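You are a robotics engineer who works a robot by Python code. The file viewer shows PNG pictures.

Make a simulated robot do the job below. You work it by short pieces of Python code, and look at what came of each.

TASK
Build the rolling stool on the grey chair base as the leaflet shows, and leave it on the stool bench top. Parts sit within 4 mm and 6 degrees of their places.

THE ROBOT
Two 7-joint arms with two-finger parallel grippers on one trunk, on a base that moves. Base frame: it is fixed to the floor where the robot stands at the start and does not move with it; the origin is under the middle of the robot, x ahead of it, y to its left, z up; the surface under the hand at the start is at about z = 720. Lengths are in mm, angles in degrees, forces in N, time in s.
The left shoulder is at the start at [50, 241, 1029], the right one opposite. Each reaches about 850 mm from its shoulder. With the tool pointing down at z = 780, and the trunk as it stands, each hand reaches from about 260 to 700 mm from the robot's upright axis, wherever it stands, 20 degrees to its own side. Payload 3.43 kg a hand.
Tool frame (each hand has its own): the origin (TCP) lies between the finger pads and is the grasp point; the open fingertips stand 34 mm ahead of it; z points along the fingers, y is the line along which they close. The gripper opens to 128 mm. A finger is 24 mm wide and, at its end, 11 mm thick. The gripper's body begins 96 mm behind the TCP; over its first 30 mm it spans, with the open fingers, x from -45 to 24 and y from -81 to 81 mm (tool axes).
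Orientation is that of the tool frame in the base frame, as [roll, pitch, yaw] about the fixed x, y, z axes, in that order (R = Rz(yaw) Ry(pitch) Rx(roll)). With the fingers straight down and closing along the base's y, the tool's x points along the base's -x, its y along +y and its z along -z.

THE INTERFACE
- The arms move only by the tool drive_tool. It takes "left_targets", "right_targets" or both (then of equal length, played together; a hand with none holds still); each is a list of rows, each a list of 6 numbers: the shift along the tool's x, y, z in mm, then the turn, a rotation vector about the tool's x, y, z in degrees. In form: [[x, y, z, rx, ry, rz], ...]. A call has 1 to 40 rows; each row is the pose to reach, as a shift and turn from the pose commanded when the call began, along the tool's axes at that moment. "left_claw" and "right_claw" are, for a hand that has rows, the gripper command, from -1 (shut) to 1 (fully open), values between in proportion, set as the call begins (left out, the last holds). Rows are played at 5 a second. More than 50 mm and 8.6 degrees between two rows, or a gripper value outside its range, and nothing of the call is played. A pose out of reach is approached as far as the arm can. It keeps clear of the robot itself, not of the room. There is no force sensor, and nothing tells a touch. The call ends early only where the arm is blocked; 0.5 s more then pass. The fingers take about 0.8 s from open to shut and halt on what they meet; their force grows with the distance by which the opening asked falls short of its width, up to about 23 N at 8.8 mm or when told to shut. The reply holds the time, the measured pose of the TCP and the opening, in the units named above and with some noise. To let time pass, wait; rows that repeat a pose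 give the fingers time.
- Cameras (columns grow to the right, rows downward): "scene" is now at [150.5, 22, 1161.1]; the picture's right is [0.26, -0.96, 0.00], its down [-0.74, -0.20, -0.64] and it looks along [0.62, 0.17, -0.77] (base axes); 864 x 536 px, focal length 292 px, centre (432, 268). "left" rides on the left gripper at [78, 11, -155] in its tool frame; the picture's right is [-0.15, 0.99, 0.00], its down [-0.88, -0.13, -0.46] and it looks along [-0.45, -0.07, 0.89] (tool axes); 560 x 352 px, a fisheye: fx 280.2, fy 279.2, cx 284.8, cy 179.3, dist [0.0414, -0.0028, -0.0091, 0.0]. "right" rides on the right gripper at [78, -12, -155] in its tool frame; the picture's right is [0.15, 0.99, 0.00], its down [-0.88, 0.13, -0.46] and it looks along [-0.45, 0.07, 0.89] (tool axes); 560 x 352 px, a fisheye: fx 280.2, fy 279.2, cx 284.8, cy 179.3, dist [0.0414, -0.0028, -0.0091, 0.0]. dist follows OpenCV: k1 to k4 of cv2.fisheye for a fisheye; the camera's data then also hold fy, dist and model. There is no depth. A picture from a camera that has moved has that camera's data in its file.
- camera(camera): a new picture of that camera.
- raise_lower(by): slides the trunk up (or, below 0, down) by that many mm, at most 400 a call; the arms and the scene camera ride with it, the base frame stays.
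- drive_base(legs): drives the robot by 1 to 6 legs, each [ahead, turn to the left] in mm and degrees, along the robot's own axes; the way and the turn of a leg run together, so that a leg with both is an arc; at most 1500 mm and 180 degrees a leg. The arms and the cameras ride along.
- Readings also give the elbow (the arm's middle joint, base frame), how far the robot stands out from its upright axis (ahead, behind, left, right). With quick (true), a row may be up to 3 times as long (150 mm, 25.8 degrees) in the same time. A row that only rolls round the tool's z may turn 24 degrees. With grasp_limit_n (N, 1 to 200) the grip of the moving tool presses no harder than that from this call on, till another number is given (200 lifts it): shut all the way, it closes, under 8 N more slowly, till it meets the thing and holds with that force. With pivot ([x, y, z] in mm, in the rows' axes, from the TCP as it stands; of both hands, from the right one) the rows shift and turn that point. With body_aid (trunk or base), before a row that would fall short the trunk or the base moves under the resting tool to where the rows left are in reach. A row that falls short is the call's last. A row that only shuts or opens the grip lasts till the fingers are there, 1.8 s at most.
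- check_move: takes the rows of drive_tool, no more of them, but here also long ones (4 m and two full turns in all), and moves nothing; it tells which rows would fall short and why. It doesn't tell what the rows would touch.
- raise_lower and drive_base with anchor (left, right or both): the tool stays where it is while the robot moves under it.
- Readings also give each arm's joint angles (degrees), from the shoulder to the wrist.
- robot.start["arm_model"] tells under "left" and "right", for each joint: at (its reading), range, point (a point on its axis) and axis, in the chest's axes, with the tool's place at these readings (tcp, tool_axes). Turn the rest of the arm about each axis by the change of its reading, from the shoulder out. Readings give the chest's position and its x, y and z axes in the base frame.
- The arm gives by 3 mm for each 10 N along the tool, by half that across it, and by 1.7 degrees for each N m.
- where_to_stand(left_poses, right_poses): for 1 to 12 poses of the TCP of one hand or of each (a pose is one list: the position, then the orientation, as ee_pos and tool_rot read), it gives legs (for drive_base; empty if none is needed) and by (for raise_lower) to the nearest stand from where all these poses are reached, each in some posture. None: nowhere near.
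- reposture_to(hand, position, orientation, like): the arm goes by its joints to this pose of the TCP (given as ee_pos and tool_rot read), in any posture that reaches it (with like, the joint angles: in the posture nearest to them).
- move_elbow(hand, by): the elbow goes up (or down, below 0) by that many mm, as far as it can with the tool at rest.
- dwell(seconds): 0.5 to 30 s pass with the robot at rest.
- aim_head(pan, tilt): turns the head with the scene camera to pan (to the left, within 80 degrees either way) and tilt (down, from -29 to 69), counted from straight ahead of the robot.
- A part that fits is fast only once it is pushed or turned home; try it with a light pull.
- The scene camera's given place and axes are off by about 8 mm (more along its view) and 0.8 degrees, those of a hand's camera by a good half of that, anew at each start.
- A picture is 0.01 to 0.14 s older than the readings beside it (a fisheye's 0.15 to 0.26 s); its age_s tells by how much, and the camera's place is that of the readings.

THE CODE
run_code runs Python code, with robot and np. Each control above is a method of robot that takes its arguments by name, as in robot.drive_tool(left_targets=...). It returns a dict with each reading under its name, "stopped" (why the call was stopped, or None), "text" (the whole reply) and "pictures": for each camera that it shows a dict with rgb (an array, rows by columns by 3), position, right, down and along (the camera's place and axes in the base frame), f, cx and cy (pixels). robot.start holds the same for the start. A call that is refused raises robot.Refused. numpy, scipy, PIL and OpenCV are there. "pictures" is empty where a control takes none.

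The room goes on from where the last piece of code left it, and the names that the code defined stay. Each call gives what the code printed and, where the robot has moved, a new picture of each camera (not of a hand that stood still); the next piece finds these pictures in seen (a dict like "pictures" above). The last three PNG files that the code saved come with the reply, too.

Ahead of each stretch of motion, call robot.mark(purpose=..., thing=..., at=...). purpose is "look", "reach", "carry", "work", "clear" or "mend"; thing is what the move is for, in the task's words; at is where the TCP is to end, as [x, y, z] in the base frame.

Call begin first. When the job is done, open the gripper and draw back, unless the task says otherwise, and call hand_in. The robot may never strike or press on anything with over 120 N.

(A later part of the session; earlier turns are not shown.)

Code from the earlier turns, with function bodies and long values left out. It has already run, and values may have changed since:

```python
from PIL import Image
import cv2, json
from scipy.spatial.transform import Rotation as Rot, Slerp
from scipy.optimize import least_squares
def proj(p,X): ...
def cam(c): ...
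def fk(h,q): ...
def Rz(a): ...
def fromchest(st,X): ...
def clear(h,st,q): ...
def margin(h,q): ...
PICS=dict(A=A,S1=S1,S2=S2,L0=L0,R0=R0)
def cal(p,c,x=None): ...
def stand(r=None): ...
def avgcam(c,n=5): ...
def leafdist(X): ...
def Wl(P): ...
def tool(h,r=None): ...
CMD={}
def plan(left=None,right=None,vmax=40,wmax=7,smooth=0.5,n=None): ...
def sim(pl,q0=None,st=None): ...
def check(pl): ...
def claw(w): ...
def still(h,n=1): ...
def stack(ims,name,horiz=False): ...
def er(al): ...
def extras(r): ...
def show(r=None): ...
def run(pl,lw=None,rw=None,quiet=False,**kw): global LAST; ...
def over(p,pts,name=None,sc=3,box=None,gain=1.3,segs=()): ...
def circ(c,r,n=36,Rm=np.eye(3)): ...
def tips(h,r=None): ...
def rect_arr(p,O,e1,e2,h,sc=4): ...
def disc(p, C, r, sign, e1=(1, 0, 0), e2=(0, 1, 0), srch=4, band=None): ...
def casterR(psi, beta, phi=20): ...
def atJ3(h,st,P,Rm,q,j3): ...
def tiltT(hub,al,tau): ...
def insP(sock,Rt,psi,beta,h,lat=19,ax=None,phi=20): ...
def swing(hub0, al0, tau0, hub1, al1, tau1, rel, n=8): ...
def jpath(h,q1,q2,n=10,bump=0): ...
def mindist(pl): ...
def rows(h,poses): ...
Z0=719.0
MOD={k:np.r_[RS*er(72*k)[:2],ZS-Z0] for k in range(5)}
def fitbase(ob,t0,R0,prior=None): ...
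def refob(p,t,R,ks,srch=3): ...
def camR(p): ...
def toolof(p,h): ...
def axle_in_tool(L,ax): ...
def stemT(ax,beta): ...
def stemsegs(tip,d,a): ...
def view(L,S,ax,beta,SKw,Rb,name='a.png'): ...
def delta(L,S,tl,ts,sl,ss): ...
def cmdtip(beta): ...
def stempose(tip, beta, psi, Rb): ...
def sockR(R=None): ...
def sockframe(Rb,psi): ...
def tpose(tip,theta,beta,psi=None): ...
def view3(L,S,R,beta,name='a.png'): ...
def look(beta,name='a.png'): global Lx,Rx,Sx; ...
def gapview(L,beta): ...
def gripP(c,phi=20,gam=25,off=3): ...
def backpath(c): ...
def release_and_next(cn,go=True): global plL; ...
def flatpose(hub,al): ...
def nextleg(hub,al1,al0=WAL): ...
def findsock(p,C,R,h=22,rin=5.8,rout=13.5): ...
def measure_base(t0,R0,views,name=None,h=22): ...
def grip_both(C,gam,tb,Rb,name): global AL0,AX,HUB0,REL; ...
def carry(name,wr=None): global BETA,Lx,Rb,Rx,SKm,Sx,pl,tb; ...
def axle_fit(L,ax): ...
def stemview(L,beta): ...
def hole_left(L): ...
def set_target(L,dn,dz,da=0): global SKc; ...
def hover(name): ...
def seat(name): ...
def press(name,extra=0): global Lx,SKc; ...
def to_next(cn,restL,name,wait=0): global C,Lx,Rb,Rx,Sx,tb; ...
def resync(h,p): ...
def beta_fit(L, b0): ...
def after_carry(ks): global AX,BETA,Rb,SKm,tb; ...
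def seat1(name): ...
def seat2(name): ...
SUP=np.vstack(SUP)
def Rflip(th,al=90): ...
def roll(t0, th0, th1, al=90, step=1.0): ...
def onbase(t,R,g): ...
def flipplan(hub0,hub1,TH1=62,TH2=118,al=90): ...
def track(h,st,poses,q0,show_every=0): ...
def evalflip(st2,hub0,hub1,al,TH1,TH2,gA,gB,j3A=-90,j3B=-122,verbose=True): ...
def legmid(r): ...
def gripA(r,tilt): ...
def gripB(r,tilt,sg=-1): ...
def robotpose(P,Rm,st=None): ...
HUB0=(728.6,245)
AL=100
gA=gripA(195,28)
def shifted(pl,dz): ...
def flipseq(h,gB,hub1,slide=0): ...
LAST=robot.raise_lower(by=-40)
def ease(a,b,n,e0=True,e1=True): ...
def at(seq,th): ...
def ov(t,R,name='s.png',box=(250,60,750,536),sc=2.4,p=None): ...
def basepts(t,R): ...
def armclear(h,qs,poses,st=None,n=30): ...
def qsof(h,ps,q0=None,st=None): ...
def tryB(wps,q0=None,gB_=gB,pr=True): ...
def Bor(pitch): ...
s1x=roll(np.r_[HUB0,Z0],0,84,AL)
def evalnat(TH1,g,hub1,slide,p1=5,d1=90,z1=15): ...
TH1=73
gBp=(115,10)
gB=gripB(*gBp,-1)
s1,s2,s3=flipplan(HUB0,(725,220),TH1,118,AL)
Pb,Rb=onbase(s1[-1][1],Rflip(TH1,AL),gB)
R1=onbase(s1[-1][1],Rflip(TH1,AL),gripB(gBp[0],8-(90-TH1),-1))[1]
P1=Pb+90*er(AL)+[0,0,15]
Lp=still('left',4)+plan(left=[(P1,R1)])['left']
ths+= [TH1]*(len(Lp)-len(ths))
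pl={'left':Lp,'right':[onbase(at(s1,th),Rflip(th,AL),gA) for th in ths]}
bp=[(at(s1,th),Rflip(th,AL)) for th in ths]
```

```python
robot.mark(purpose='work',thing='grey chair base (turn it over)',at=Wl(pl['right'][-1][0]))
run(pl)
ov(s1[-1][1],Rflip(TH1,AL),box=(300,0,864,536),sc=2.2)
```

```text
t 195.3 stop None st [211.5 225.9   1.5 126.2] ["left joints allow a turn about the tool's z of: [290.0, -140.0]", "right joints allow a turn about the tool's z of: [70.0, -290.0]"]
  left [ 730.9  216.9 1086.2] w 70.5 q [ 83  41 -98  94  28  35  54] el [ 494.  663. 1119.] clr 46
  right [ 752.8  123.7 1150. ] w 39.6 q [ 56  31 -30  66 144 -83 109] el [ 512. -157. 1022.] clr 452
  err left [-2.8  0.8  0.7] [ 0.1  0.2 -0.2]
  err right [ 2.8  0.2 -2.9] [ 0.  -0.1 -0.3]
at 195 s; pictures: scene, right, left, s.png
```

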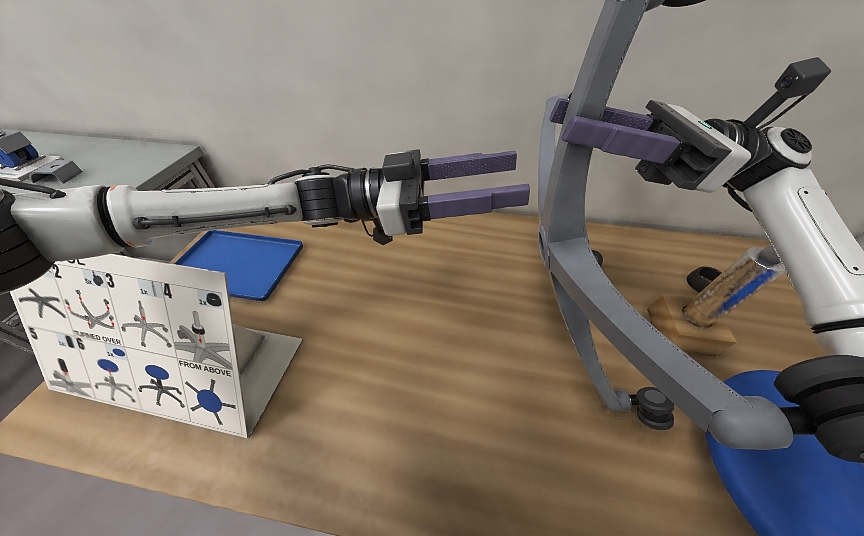

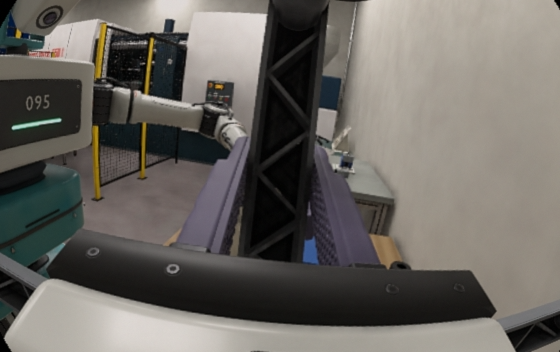

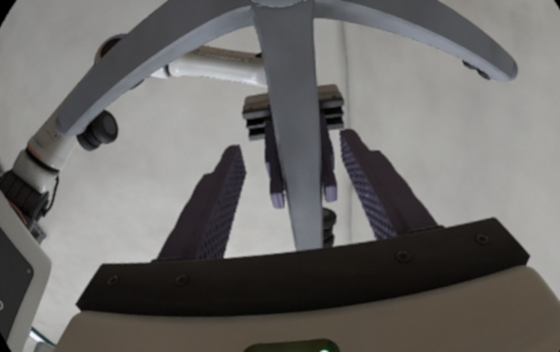

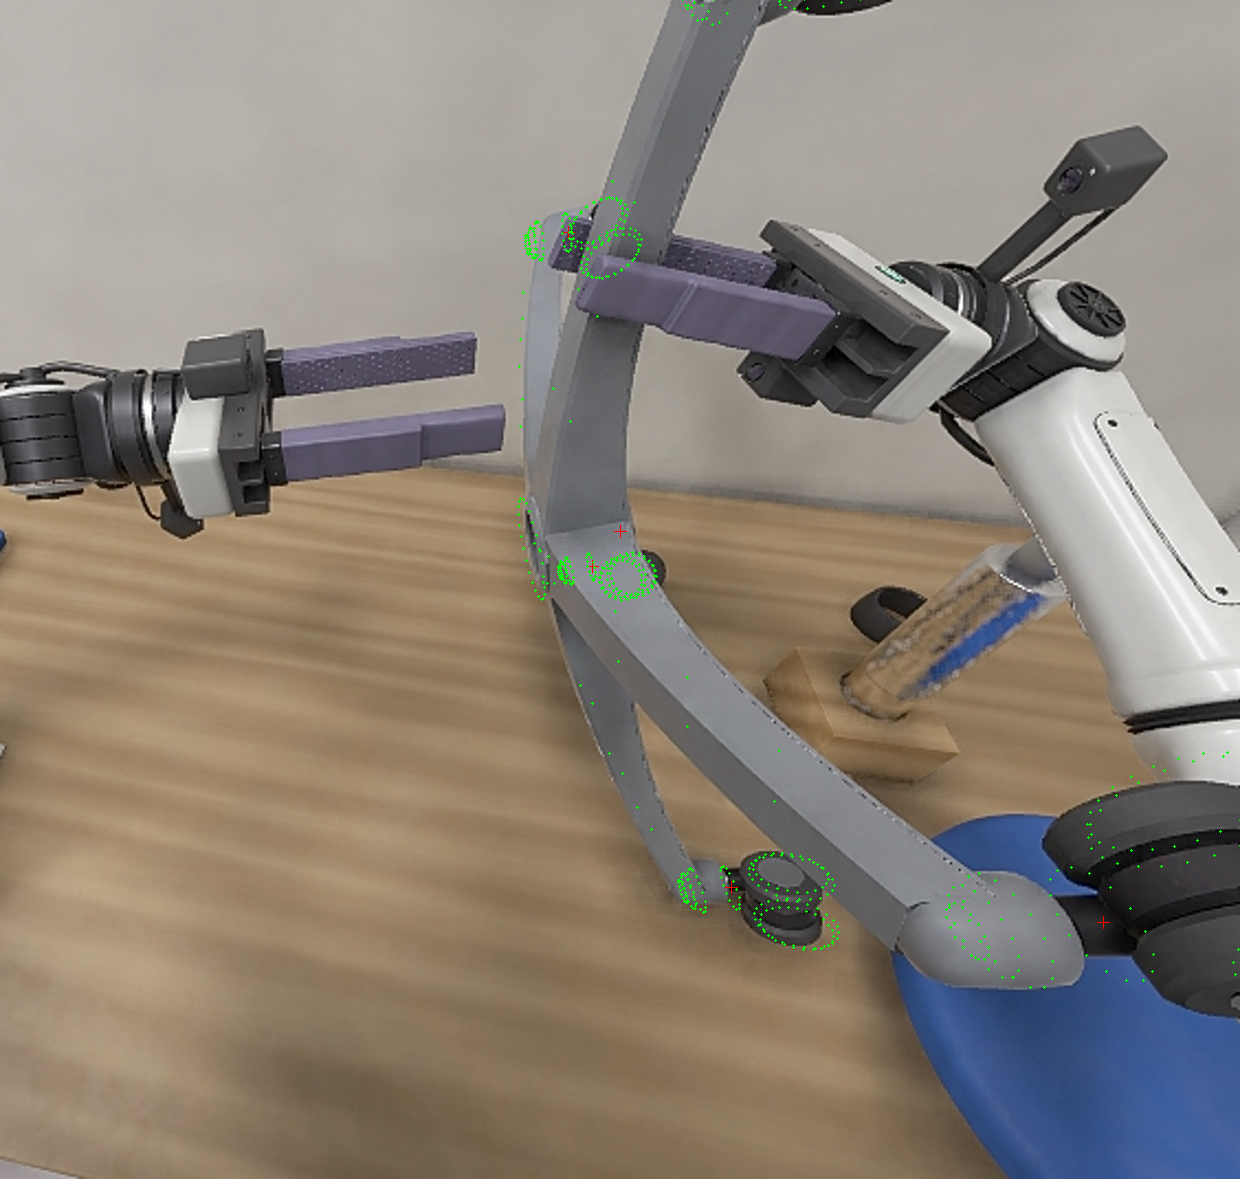

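```python
PICS['S8']=avgcam('scene',3);PICS['L8']=avgcam('left',3);PICS['R8']=avgcam('right',3)
pL=cal(PICS['L8'],'left');t,R=s1[-1][1],Rflip(TH1,AL)
cl=np.array([[r,0,legmid(r)-14] for r in range(40,290,10)])
over(pL,[Pb,t,t+R@[195,0,legmid(195)]],'s.png',2.6,None,segs=[t+SUP@R.T,t+cl@R.T])
a=PICS['G0']['rgb'].astype(np.float32).mean(2)[20:240,262:305];b=PICS['R8']['rgb'].astype(np.float32).mean(2)[20:240,262:305]
print(cv2.phaseCorrelate(a,b))
stack([Image.fromarray((255*(x['rgb']/255.)**(1/1.8)).astype(np.uint8)).resize((840,528)) for x in (PICS['G0'],PICS['R8'])],'t.png',True)
```

```text
((0.2402679597403008, 0.27740699316525763), 0.36808964698697316)
at 195 s; pictures: s.png, t.png
```

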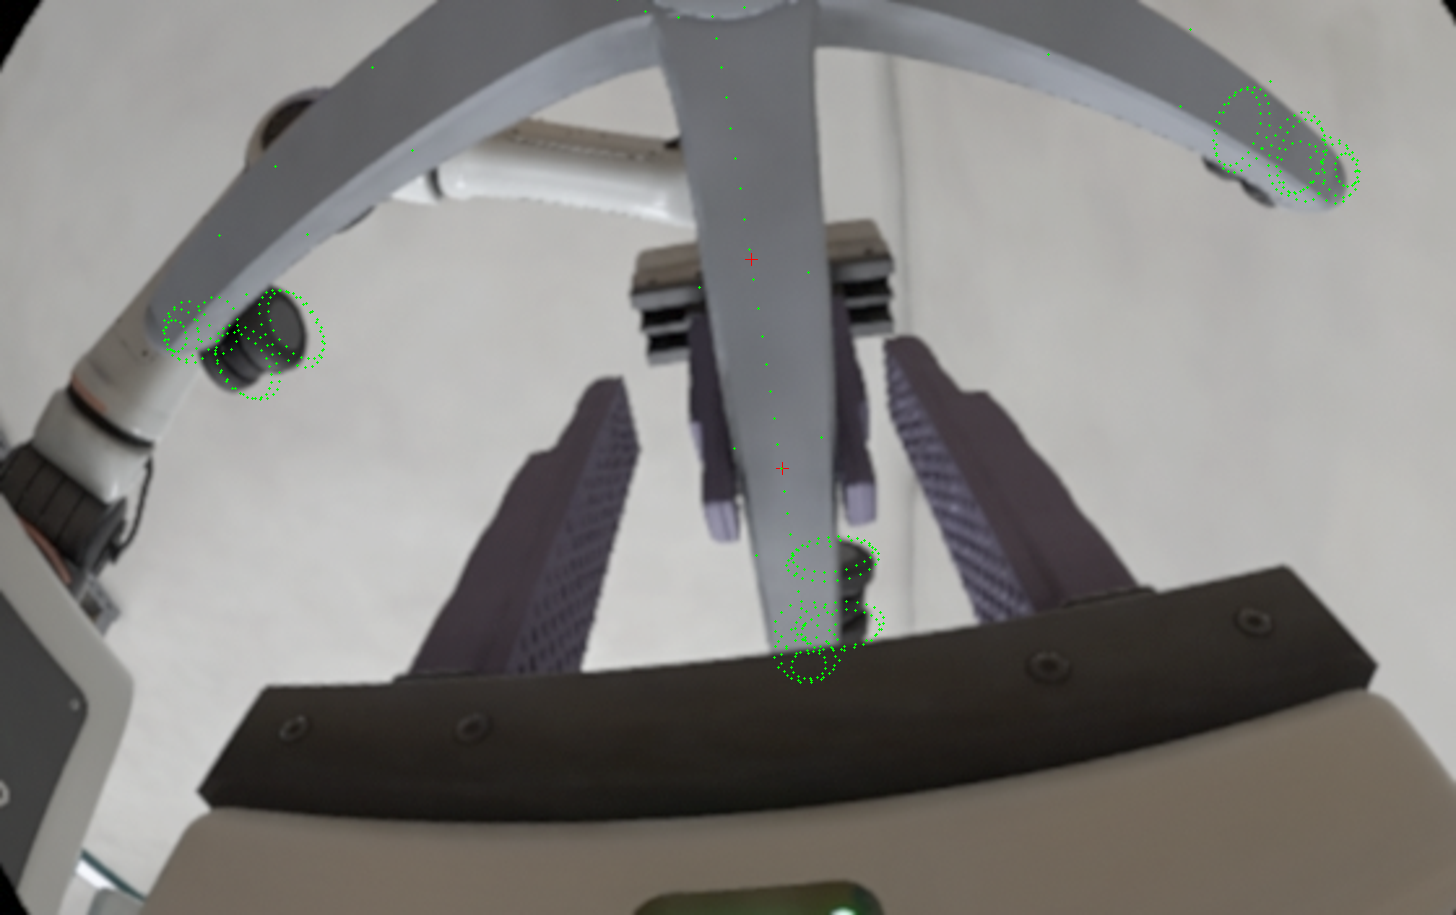

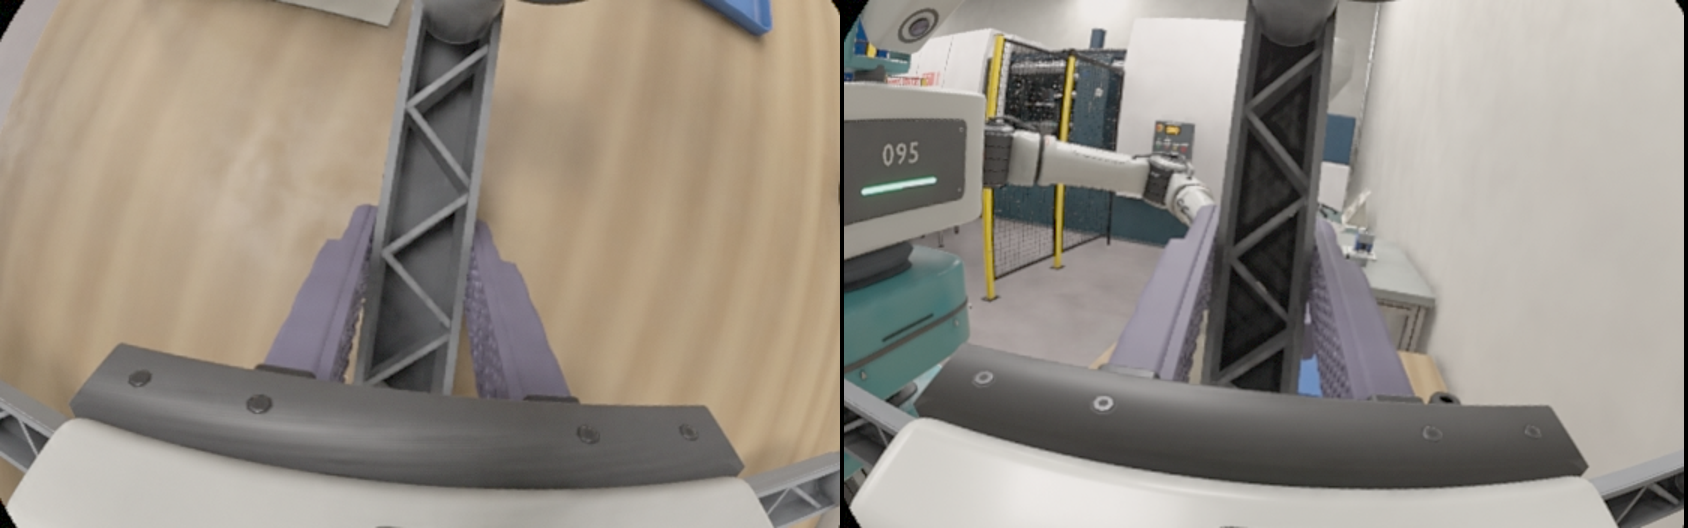

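```python
dB=4*er(AL-90)
q0=np.array(LAST['left_joint angles'])
Lp=plan(left=[(Pb+dB,Rb,0.7)])['left'];n0=len(Lp)
Lq=Lp+[onbase(t+dB,Rflip(th,AL),gB) for th,t in s2[1::2]];n1=len(Lq)
Lq+=[onbase(t+dB+[0,10*(th-118)/62,0],Rflip(th,AL),gB) for th,t in s3[2::4]]
for j3 in (-98,-110,-118,-126):
    q,e=atJ3('left',stand(),*CMD['left'],q0,j3);tr=track('left',stand(),Lq,q)
    print(j3,fromchest(stand(),fk('left',q)[2][3]).round(),'clr',[round(min(o[2] for o in tr[a:b])) for a,b in ((0,n0),(n0,n1),(n1,999))],'err',round(max(o[1] for o in tr),1),[tr[i][0].round().astype(int).tolist() for i in (n0-1,n1-1,-1)])
```

```text
-98 [ 495.  662. 1120.] clr [11, 19, 91] err 0.1 [[65, 19, -86, 72, 34, 46, 38], [123, 66, -125, 96, -6, 56, 96], [100, -20, -137, 44, -37, 58, 145]]
-110 [ 503.  656. 1152.] clr [25, 35, 91] err 0.1 [[72, 19, -98, 72, 49, 51, 31], [130, 64, -136, 96, 1, 56, 91], [101, -21, -140, 44, -33, 57, 143]]
-118 [ 507.  649. 1174.] clr [39, 50, 91] err 0.1 [[77, 18, -106, 72, 57, 55, 27], [133, 62, -139, 96, 3, 56, 89], [102, -21, -141, 44, -31, 57, 143]]
-126 [ 512.  638. 1197.] clr [55, 67, 91] err 0.1 [[82, 16, -114, 72, 66, 59, 25], [134, 62, -141, 96, 5, 56, 87], [102, -22, -142, 44, -30, 56, 142]]
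at 195 s; pictures: none, as the robot has not moved
```

```python
robot.mark(purpose='reach',thing='grey chair base',at=Wl(Pb+dB))
LAST=robot.move_elbow(hand='left',by=60);show()
pl=plan(left=[(Pb+dB,Rb,0.7)]);sim(pl)
assert min(clear('left',stand(),q) for q in qsof('left',pl['left']))>28
run(pl)
```

```text
t 196.5 stop None st [211.5 225.9   1.5 123.5] []
  left [ 730.4  217.  1084.3] w 70.5 q [  99   36 -122   94   54   44   38] el [ 507.  645. 1184.] clr 70
  right [ 752.   121.8 1151.4] w 39.7 q [ 57  31 -30  66 144 -84 109] el [ 508. -157. 1019.] clr 453
 sim left 7 rows; clr 45 margin 26 err 0.0 q [  79.4   17.2 -109.8   72.3   61.3   56.7   26.1]
t 198.2 stop None st [211.5 225.9   1.5 123.6] ["left joints allow a turn about the tool's z of: [260.0, -150.0]"]
  left [ 750.4  128.1 1070.2] w 70.5 q [  79   18 -110   73   61   56   26] el [ 548.  552. 1092.] clr 45
  right [ 752.1  121.9 1151.4] w 39.7 q [ 57  31 -30  66 144 -84 109] el [ 508. -157. 1019.] clr 452
  err left [-2.9 -0.  -0.3] [ 0.1  0.  -0.2]
at 198 s; pictures: scene, left
```

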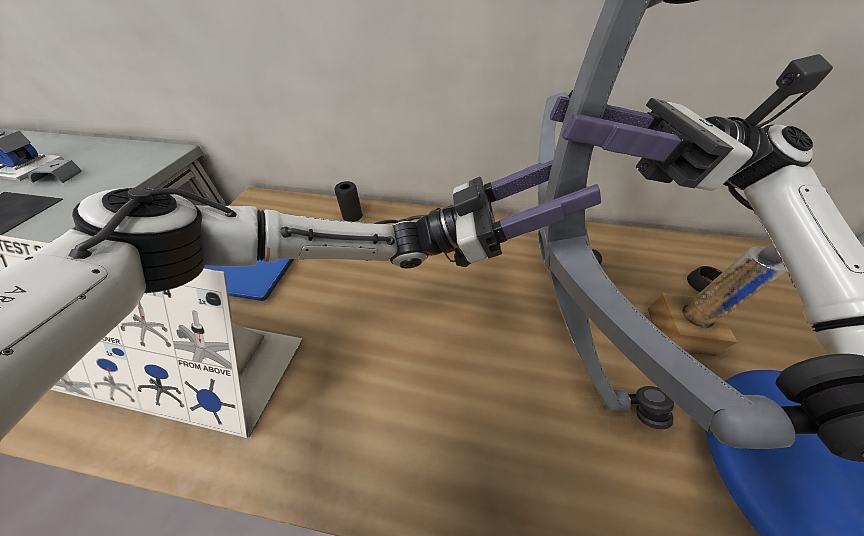

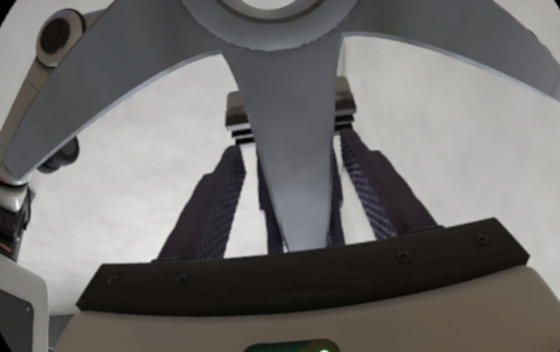

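```python
robot.mark(purpose='work',thing='grey chair base (turn it over)',at=Wl(CMD['left'][0]))
run({'left':still('left',1)},lw=0,grasp_limit_n=200)
PICS['G1']=cam('left')
from scipy.optimize import brentq
ang=np.degrees(np.arctan2(SUP[:,1],SUP[:,0]));rad=np.hypot(SUP[:,0],SUP[:,1])
m2=(np.abs(ang-144)<20)&(rad>200);m3=(np.abs(ang+144)<20)&(rad>200)
def lean(ph): return Rot.from_rotvec(er(AL)*ph,degrees=True).as_matrix()
def phi(th): return brentq(lambda ph:(SUP[m2]@(lean(ph)@Rflip(th,AL)).T)[:,2].min()-(SUP[m3]@(lean(ph)@Rflip(th,AL)).T)[:,2].min(),-15,15)
print([(th,round(phi(th),1)) for th in (73,90,118,140,160,175)])
def pose2(th,TH2=118):
    f=(th-TH1)/(TH2-TH1);ff=f*f*(3-2*f);R=lean(phi(TH2)*ff)@Rflip(th,AL);t=at([s1[-1]]+s2,th).copy()
    t[2]=Z0-(SUP@R.T)[:,2].min()+24*max(np.sin(np.pi*f),0)**.7+2*ff;return t,R
ths=ease(TH1,118,20);bp=[pose2(th) for th in ths]
gB2=(gB[0]+Rflip(TH1,AL).T@dB,gB[1])
pl={'left':[onbase(t,R,gB2) for t,R in bp],'right':[onbase(t,R,gA) for t,R in bp]}
sim(pl);check(pl)
print(armclear('left',qsof('left',pl['left']),bp,n=26));print(armclear('right',qsof('right',pl['right']),bp,n=26))
print('leaf',[round(leafdist(basepts(*b)).min()) for b in bp]);print('chest',[round((basepts(*b)[basepts(*b)[:,2]>900][:,0]).min()-211-138) for b in bp])
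print([round(float(np.linalg.norm(a[0]-b[0]))) for a,b in zip(pl['left'][1:],pl['left'][:-1])])
```

```text
t 199.6 stop None st [211.5 225.9   1.5 123.6] ["left joints allow a turn about the tool's z of: [260.0, -150.0]"]
  left [ 751.1  130.  1070.3] w 45.1 q [  80   17 -110   73   61   57   26] el [ 549.  554. 1090.] clr 46
  right [ 750.9  123.5 1151.5] w 39.7 q [ 57  31 -30  66 144 -84 109] el [ 510. -157. 1019.] clr 452
  err left [-2.1  1.9 -0.2] [ 0.2  0.1 -0.3]
[(73, -1.9), (90, -3.7), (118, -3.2), (140, -2.3), (160, -1.2), (175, -0.3)]
 sim left 20 rows; clr 48 margin 7 err 0.3 q [ 133.6   63.9 -139.8   98.2    2.4   54.2   85.5]
 sim right 20 rows; clr 242 margin 8 err 0.2 q [ 40.4 -14.7 -26.5  59.4 152.3 -70.7  76.3]
 check: every row is in reach
[47. 47. 47. 47. 47. 47. 47. 47. 47. 47. 47. 47. 47. 47. 47. 47. 47. 47. 47. 47.]
[22. 25. 29. 35. 44. 53. 63. 63. 63. 63. 63. 63. 63. 63. 63. 63. 63. 63. 63. 63.]
leaf [452, 447, 438, 422, 403, 380, 354, 325, 294, 263, 232, 202, 169, 138, 110, 83, 61, 45, 36, 32]
chest [114, 113, 112, 109, 106, 101, 97, 91, 86, 80, 75, 69, 64, 60, 56, 53, 50, 49, 48, 48]
[9, 13, 17, 19, 21, 23, 24, 25, 26, 26, 25, 23, 21, 19, 16, 13, 9, 6, 4]
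at 200 s; pictures: scene, left
```

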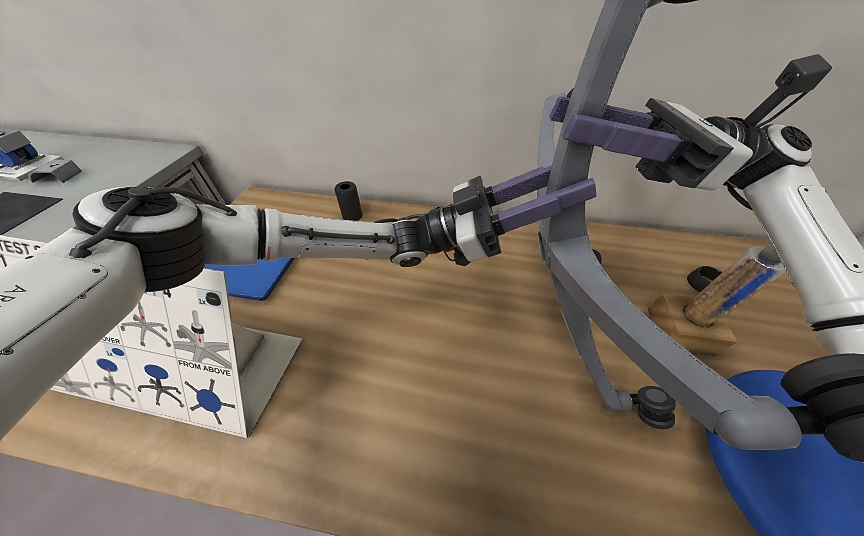

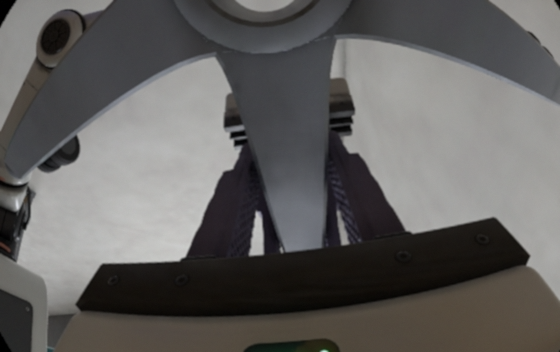

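```python
bp=[pose2(th) for th in ease(TH1,108,17)]
pl={'left':[onbase(t,R,gB2) for t,R in bp],'right':[onbase(t,R,gA) for t,R in bp]}
robot.mark(purpose='work',thing='grey chair base (turn it over)',at=Wl(onbase(*pose2(118),gB2)[0]))
run(pl)
ov(*bp[-1],box=(150,0,750,536),sc=2.2)
```

```text
t 203.4 stop None st [211.5 225.9   1.5 126.1] ["left joints allow a turn about the tool's z of: [280.0, -100.0]", "right joints allow a turn about the tool's z of: [90.0, -80.0]"]
  left [ 694.3  384.3 1141.5] w 45.0 q [ 121   64 -126  100    9   49   82] el [ 385.  743. 1225.] clr 80
  right [ 697.9  337.9 1208.3] w 39.8 q [ 41  -9 -23  72 140 -63  93] el [482.  46. 939.] clr 297
  err left [-1.7 -1.3 -2.9] [ 0.4  0.4 -0.2]
  err right [ 0.2  3.3 -1. ] [-0.   0.6  0.3]
at 203 s; pictures: scene, right, left, s.png
```

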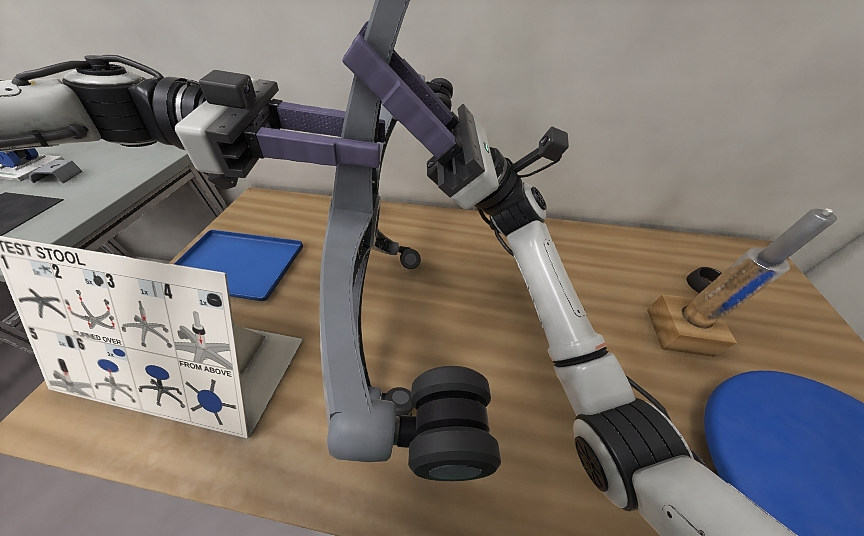

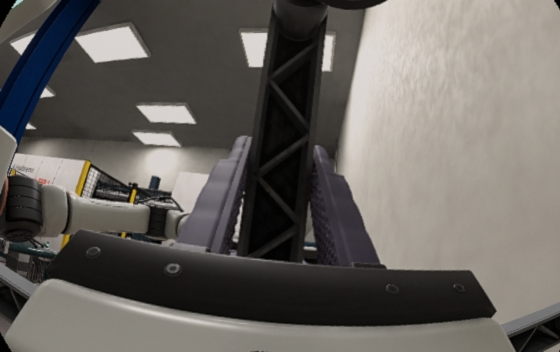

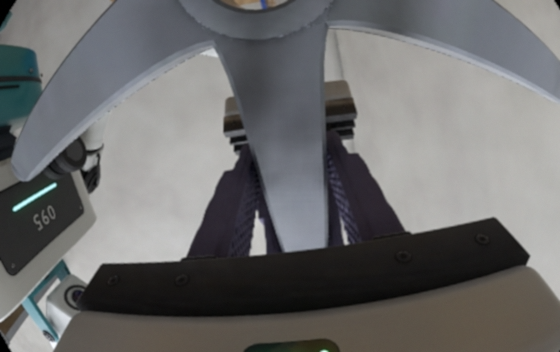

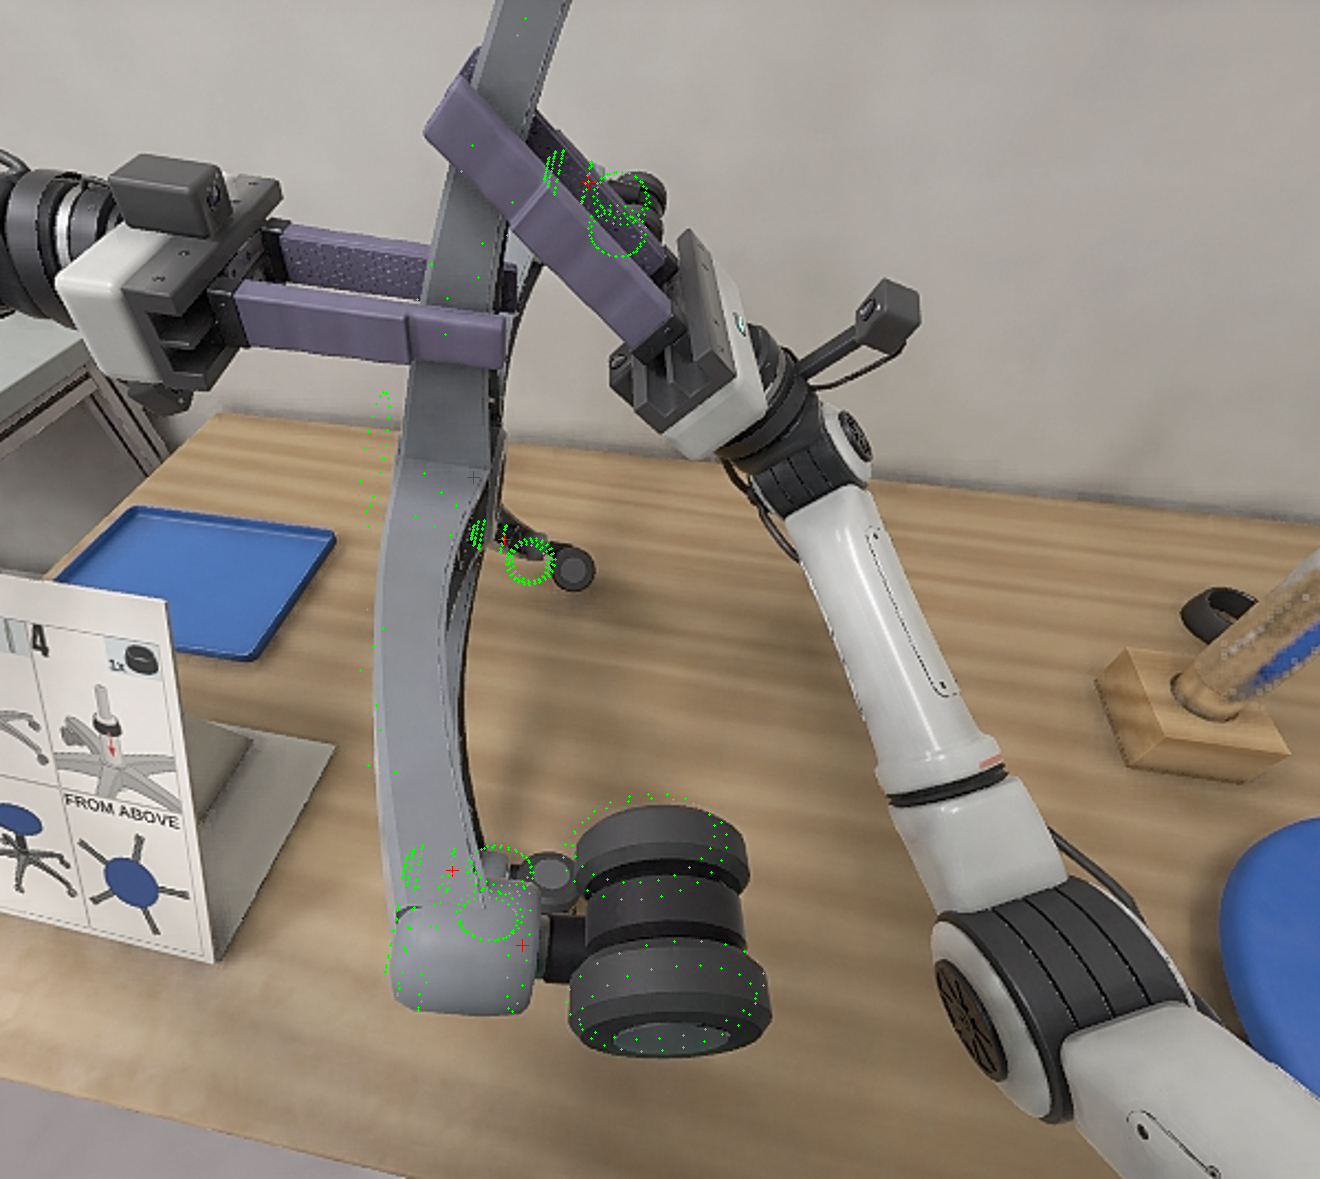

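```python
S0=SUP[(np.abs(ang)<20)&(rad>250)&(SUP[:,2]>105)];print(np.unique(S0[:,0].round()),S0[:,1].min(),S0[:,1].max(),S0[:,2].min(),S0[:,2].max())
p=cal(avgcam('scene',3),'scene');PICS['S9']=p
stack([over(p,[],None,8,b,gain=1.6) for b in [(385,240,430,280),(375,378,420,418),(425,450,490,490)]],'s.png',True)
pL=cal(avgcam('left',3),'left');t,R=bp[-1]
over(pL,[t+R@m for m in MOD.values()],'t.png',2.2,None,segs=[t+SUP@R.T])
```

```text
[275. 279. 319. 323.] -44.0 6.0 111.30000000000001 161.3
at 203 s; pictures: s.png, t.png
```

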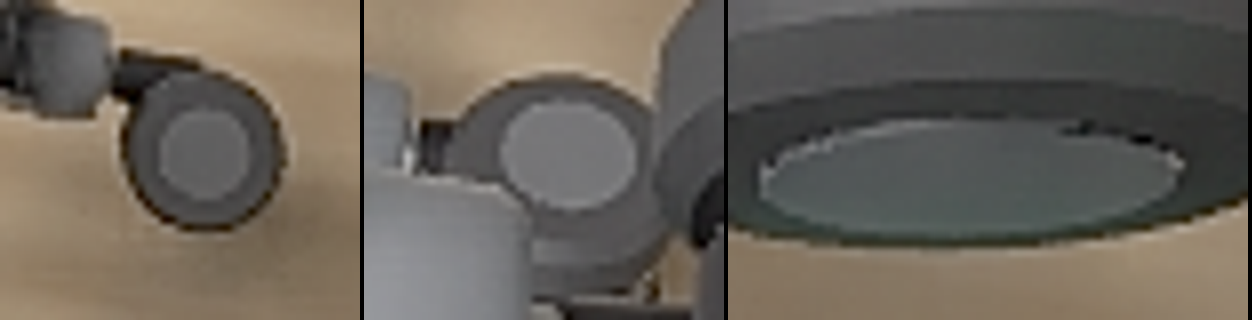

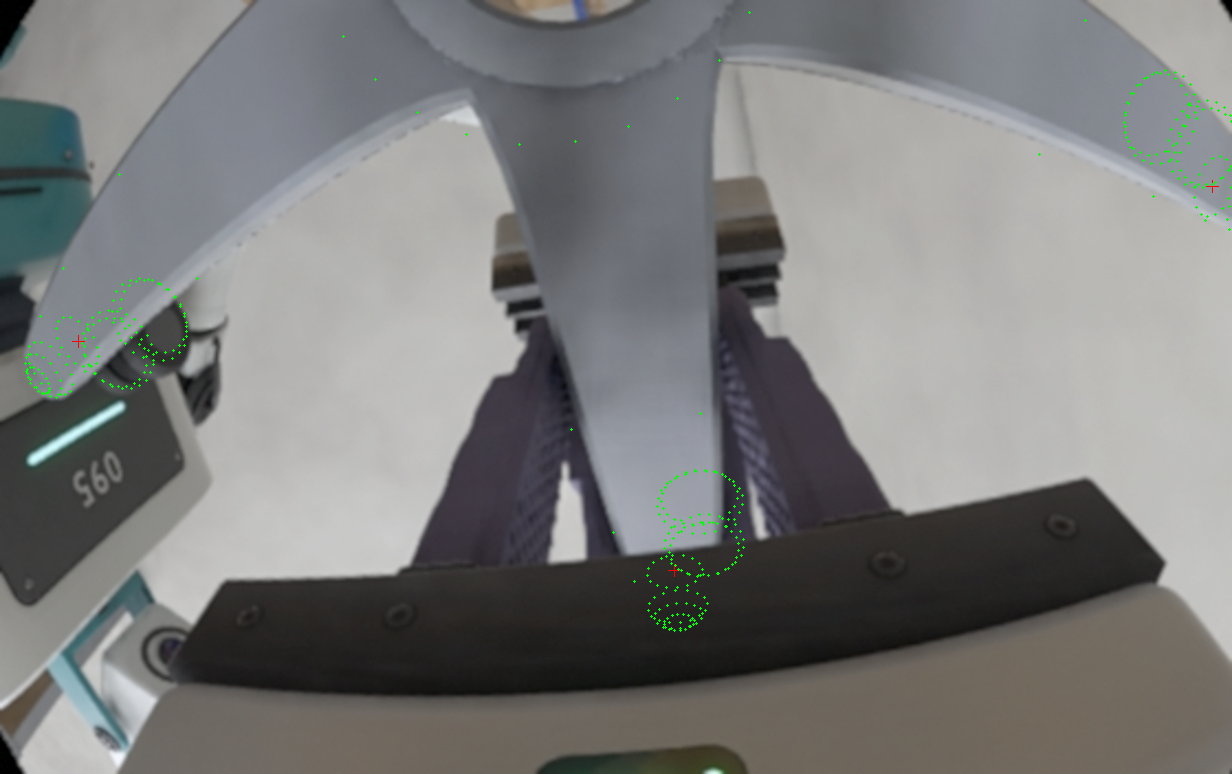

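```python
def cap(k,sg): return Rz(72*k)@np.array([298.6+sg*25,-19,136.3])
def fitp(obs,t0,R0,pri=()):
    def f(x):
        R=Rot.from_rotvec(x[3:],degrees=True).as_matrix()@R0
        r=[(proj(p,x[:3]+R@m)-[u,v])/.7 for m,p,u,v in obs]+[(x[:3]+R@m-X)/s for m,X,s in pri]
        return np.r_[np.concatenate([np.ravel(a) for a in r]),x[3:]/20]
    s=least_squares(f,np.r_[t0,0,0,0]);R=Rot.from_rotvec(s.x[3:],degrees=True).as_matrix()@R0
    print('t',s.x[:3],'d rot (axis flip, er, z)',np.round([s.x[3:]@er(AL-90),s.x[3:]@er(AL),s.x[5]],1),'res',s.fun.round(1));return s.x[:3],R
t,R=bp[-1]
ta,Ra=fitp([(cap(3,-1),p,410.1,258.8),(cap(2,-1),p,400.1,396.8),(cap(1,1),p,454.8,471.8),(cap(1,-1),pL,73.4,150.3)],t,R,[(gA[0],tool('right')[0],3),(gB[0],tool('left')[0],6)])
print(t,(ta+SUP[m2]@Ra.T)[:,2].min()-Z0,(ta+SUP[m3]@Ra.T)[:,2].min()-Z0, 'plan',(t+SUP[m2]@R.T)[:,2].min()-Z0,(t+SUP[m3]@R.T)[:,2].min()-Z0)
print('theta',np.degrees(np.arctan2(Ra[2,0],Ra[2,2])))
for h in ('left','right'): print(h,Ra.T@(tool(h)[0]-ta),gA[0] if h=='right' else gB[0])
ov(ta,Ra,box=(250,0,650,536),sc=2.2,p=p)
```

```text
t [ 686.   433.1 1034.3] d rot (axis flip, er, z) [-6.1  0.8 -1.4] res [ 1.  -0.7 -0.5  0.6  1.  -1.1 -3.8  0.4 -1.2 -0.   0.4 -0.7 -0.5 -0.4 -0.3 -0.  -0.1]
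[ 685.9  447.7 1045.3] 22.646025283189715 13.383354252668596 plan 23.646141678815752 19.3616196259934
theta 101.9013321300146
left [115.1  -4.6  26.4] [113.6   0.   29.2]
right [190.1  -3.5  58. ] [191.2   0.   57.2]
at 203 s; pictures: s.png
```

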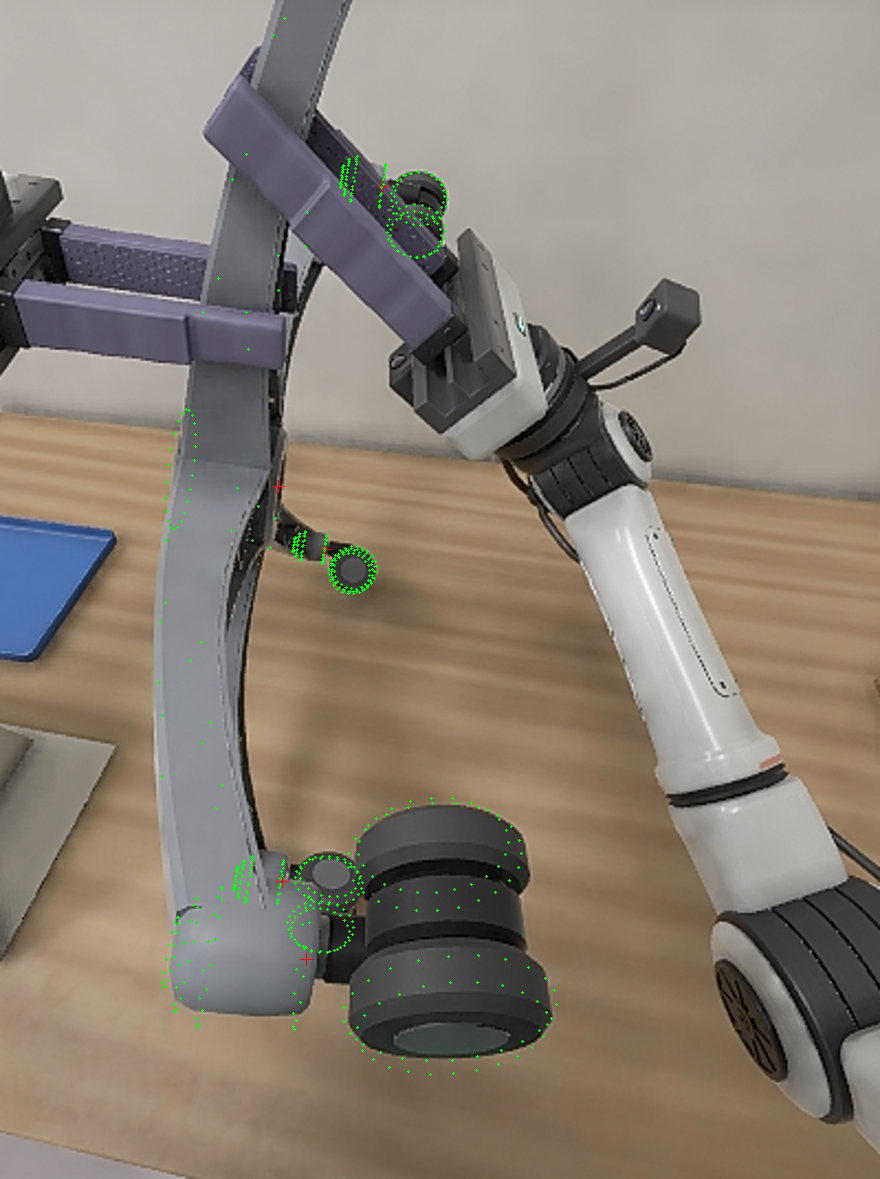

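```python
def rel(h,t,R): return R.T@(CMD[h][0]-t),R.T@CMD[h][1]
gA3,gB3=rel('right',ta,Ra),rel('left',ta,Ra)
TH2=119
s3=roll(np.r_[(725,215),Z0-(SUP@Rflip(180,AL).T)[:,2].min()],180,110,AL)[::-1]
Re=lean(phi(TH2))@Rflip(TH2,AL);te=at(s3,TH2);te[2]=Z0-(SUP@Re.T)[:,2].min();print(te)
sl=Slerp([0,1],Rot.from_matrix([Ra,Re]));G=np.array([150,0,45.]);bp=[]
c0=(ta+SUP@Ra.T)[:,2].min()-Z0
for f in ease(0,1,10):
    R=sl(f).as_matrix();t=(ta+Ra@G)*(1-f)+(te+Re@G)*f-R@G;t[2]=Z0-(SUP@R.T)[:,2].min()+c0*(1-f**4);bp.append((t,R))
pl={'left':[onbase(t,R,gB3) for t,R in bp],'right':[onbase(t,R,gA3) for t,R in bp]}
sim(pl);check(pl)
print(armclear('right',qsof('right',pl['right']),bp,n=26))
print('leaf',[round(leafdist(basepts(*b)).min()) for b in bp]);print('chest',[round((basepts(*b)[basepts(*b)[:,2]>900][:,0]).min()-211-138) for b in bp])
print(pl['left'][-1][0],pl['right'][-1][0])
```

```text
[ 676.1  492.2 1029.3]
 sim left 10 rows; clr 83 margin 14 err 0.2 q [ 132.3   63.6 -132.6   99.8  -10.6   51.5   98.1]
 sim right 10 rows; clr 243 margin 5 err 0.2 q [ 41.1 -18.4 -21.8  51.3 154.2 -80.   73.8]
 check: every row is in reach
[62. 62. 62. 62. 62. 62. 62. 62. 62. 62.]
leaf [136, 129, 118, 106, 92, 78, 64, 52, 43, 39]
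chest [53, 52, 52, 52, 51, 51, 50, 50, 50, 49]
[ 691.3  415.  1120.3] [ 696.8  347.3 1167.4]
at 203 s; pictures: scene
```

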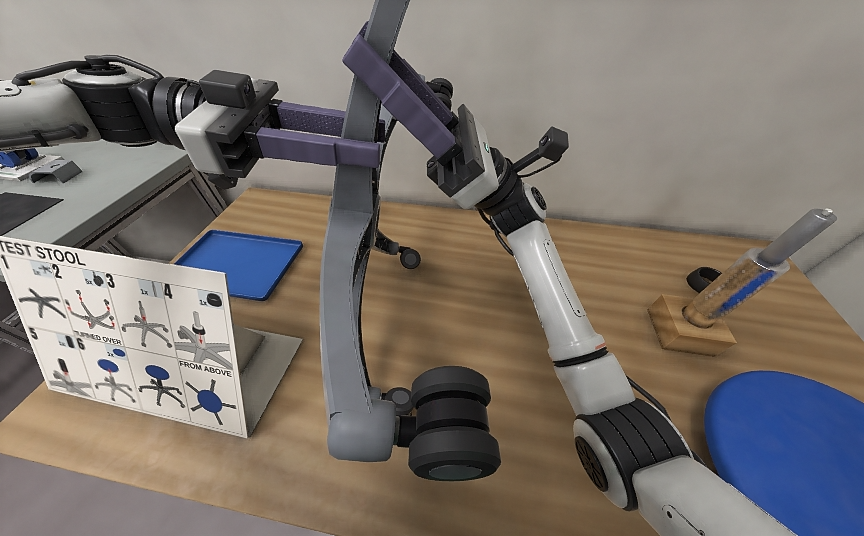

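```python
robot.mark(purpose='work',thing='grey chair base (turn it over)',at=Wl(pl['left'][-1][0]))
run(pl)
p=cal(avgcam('scene',3),'scene');ov(*bp[-1],box=(200,0,650,536),sc=2.2,p=p)
```

```text
t 206.3 stop None st [211.5 225.9   1.5 125.4] ["left joints allow a turn about the tool's z of: [290.0, -80.0]", "right joints allow a turn about the tool's z of: [100.0, 0.0]"]
  left [ 689.4  406.8 1132.4] w 45.4 q [ 127   65 -125  100  -13   52  100] el [ 372.  745. 1235.] clr 104
  right [ 697.3  348.7 1184.3] w 39.8 q [ 44 -16 -28  51 162 -78  70] el [481.  89. 960.] clr 245
  err left [-2.  -8.2 12.1] [-1.9 -0.7 -0.5]
  err right [ 0.5  1.4 16.9] [ 1.4 -0.6  0.1]
at 206 s; pictures: scene, right, left, s.png
```

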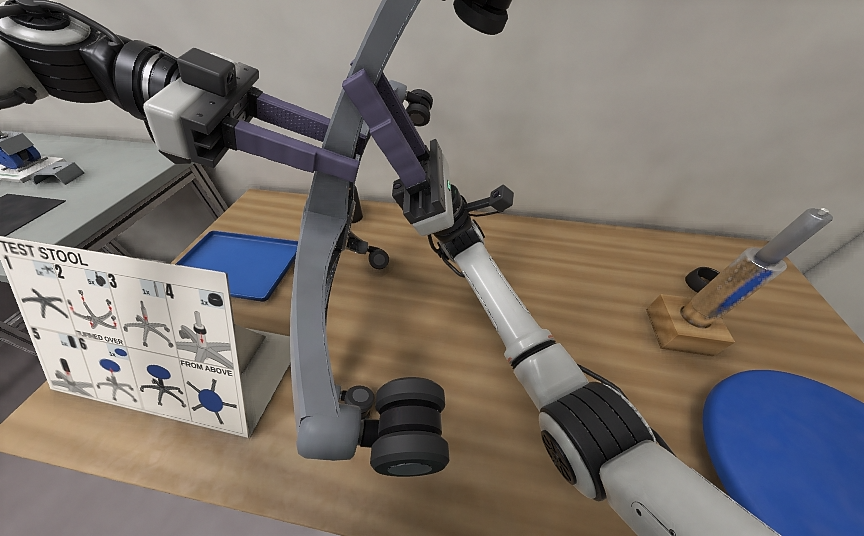

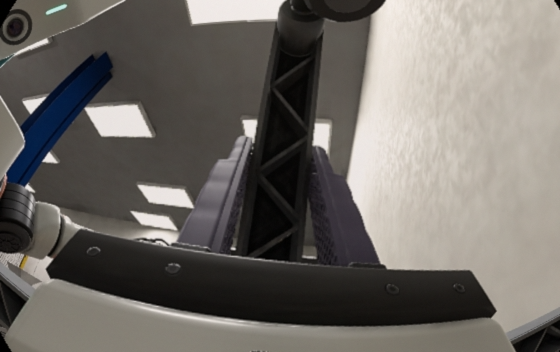

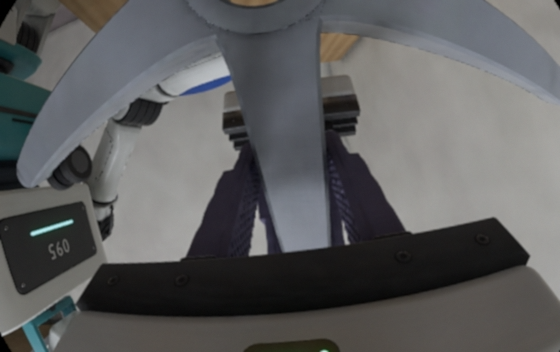

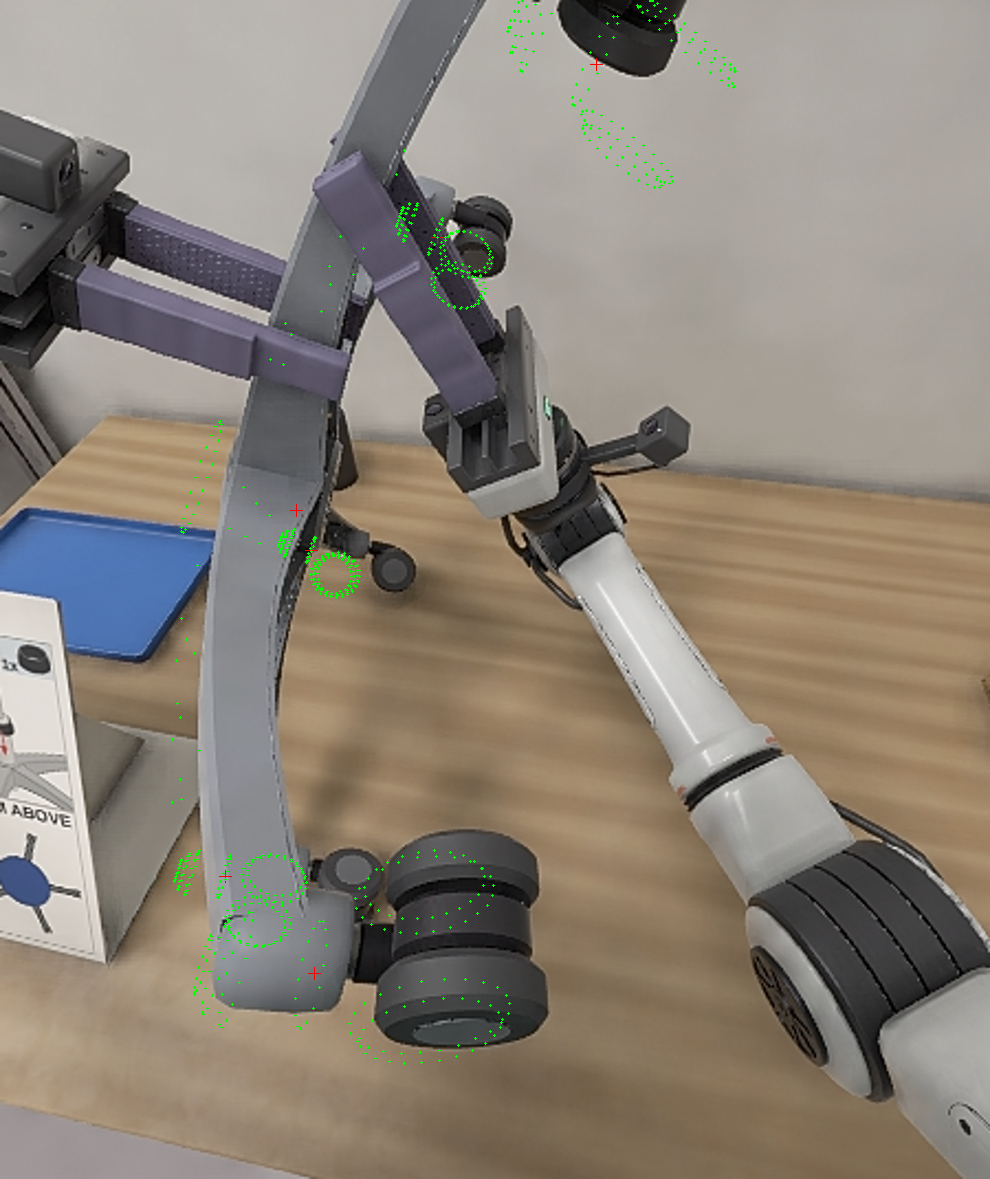

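```python
PICS['S10']=p
stack([over(p,[],None,8,b,gain=1.6) for b in [(360,240,400,280),(340,378,380,418),(380,450,445,490),(400,85,440,125)]],'s.png',True)
pL=cal(avgcam('left',3),'left');over(pL,[],'t.png',6,(20,120,130,210),gain=1.8)
print(LAST['text'])
```

```text
clock: 206.3
left_ee_pos: [543.9, 587.3, 1132.4]
left_tool_rot: [168.7, 66.5, 106.8]
left_grip_width: 45.4
left_joint angles: [127.3, 65.1, -125.2, 100.1, -12.6, 51.7, 100.4]
left_elbow: [142.6, 820.5, 1234.6]
right_ee_pos: [568.1, 533.9, 1184.3]
right_tool_rot: [5.5, -25.5, -64.8]
right_grip_width: 39.8
right_joint angles: [43.9, -16.4, -27.8, 51.1, 162.4, -78.5, 70.5]
right_elbow: [434.9, 222.8, 959.8]
left joints allow a turn about the tool's z of: [290.0, -80.0]
right joints allow a turn about the tool's z of: [100.0, 0.0]
trunk travel left (down, up): [-326.0, 75.0]
robot x, y, heading: [137.9, 277.0, 18.1]
stands out: [575.0, 280.0, 583.0, 305.0]
chest position: [136.6, 275.3, 1154.4]
chest axes: [[0.9497, 0.3131, 0.002], [-0.3131, 0.9497, 0.0015], [-0.0014, -0.002, 1.0]]
head pan, tilt: [8.1, 48.0]
at 206 s; pictures: s.png, t.png
```

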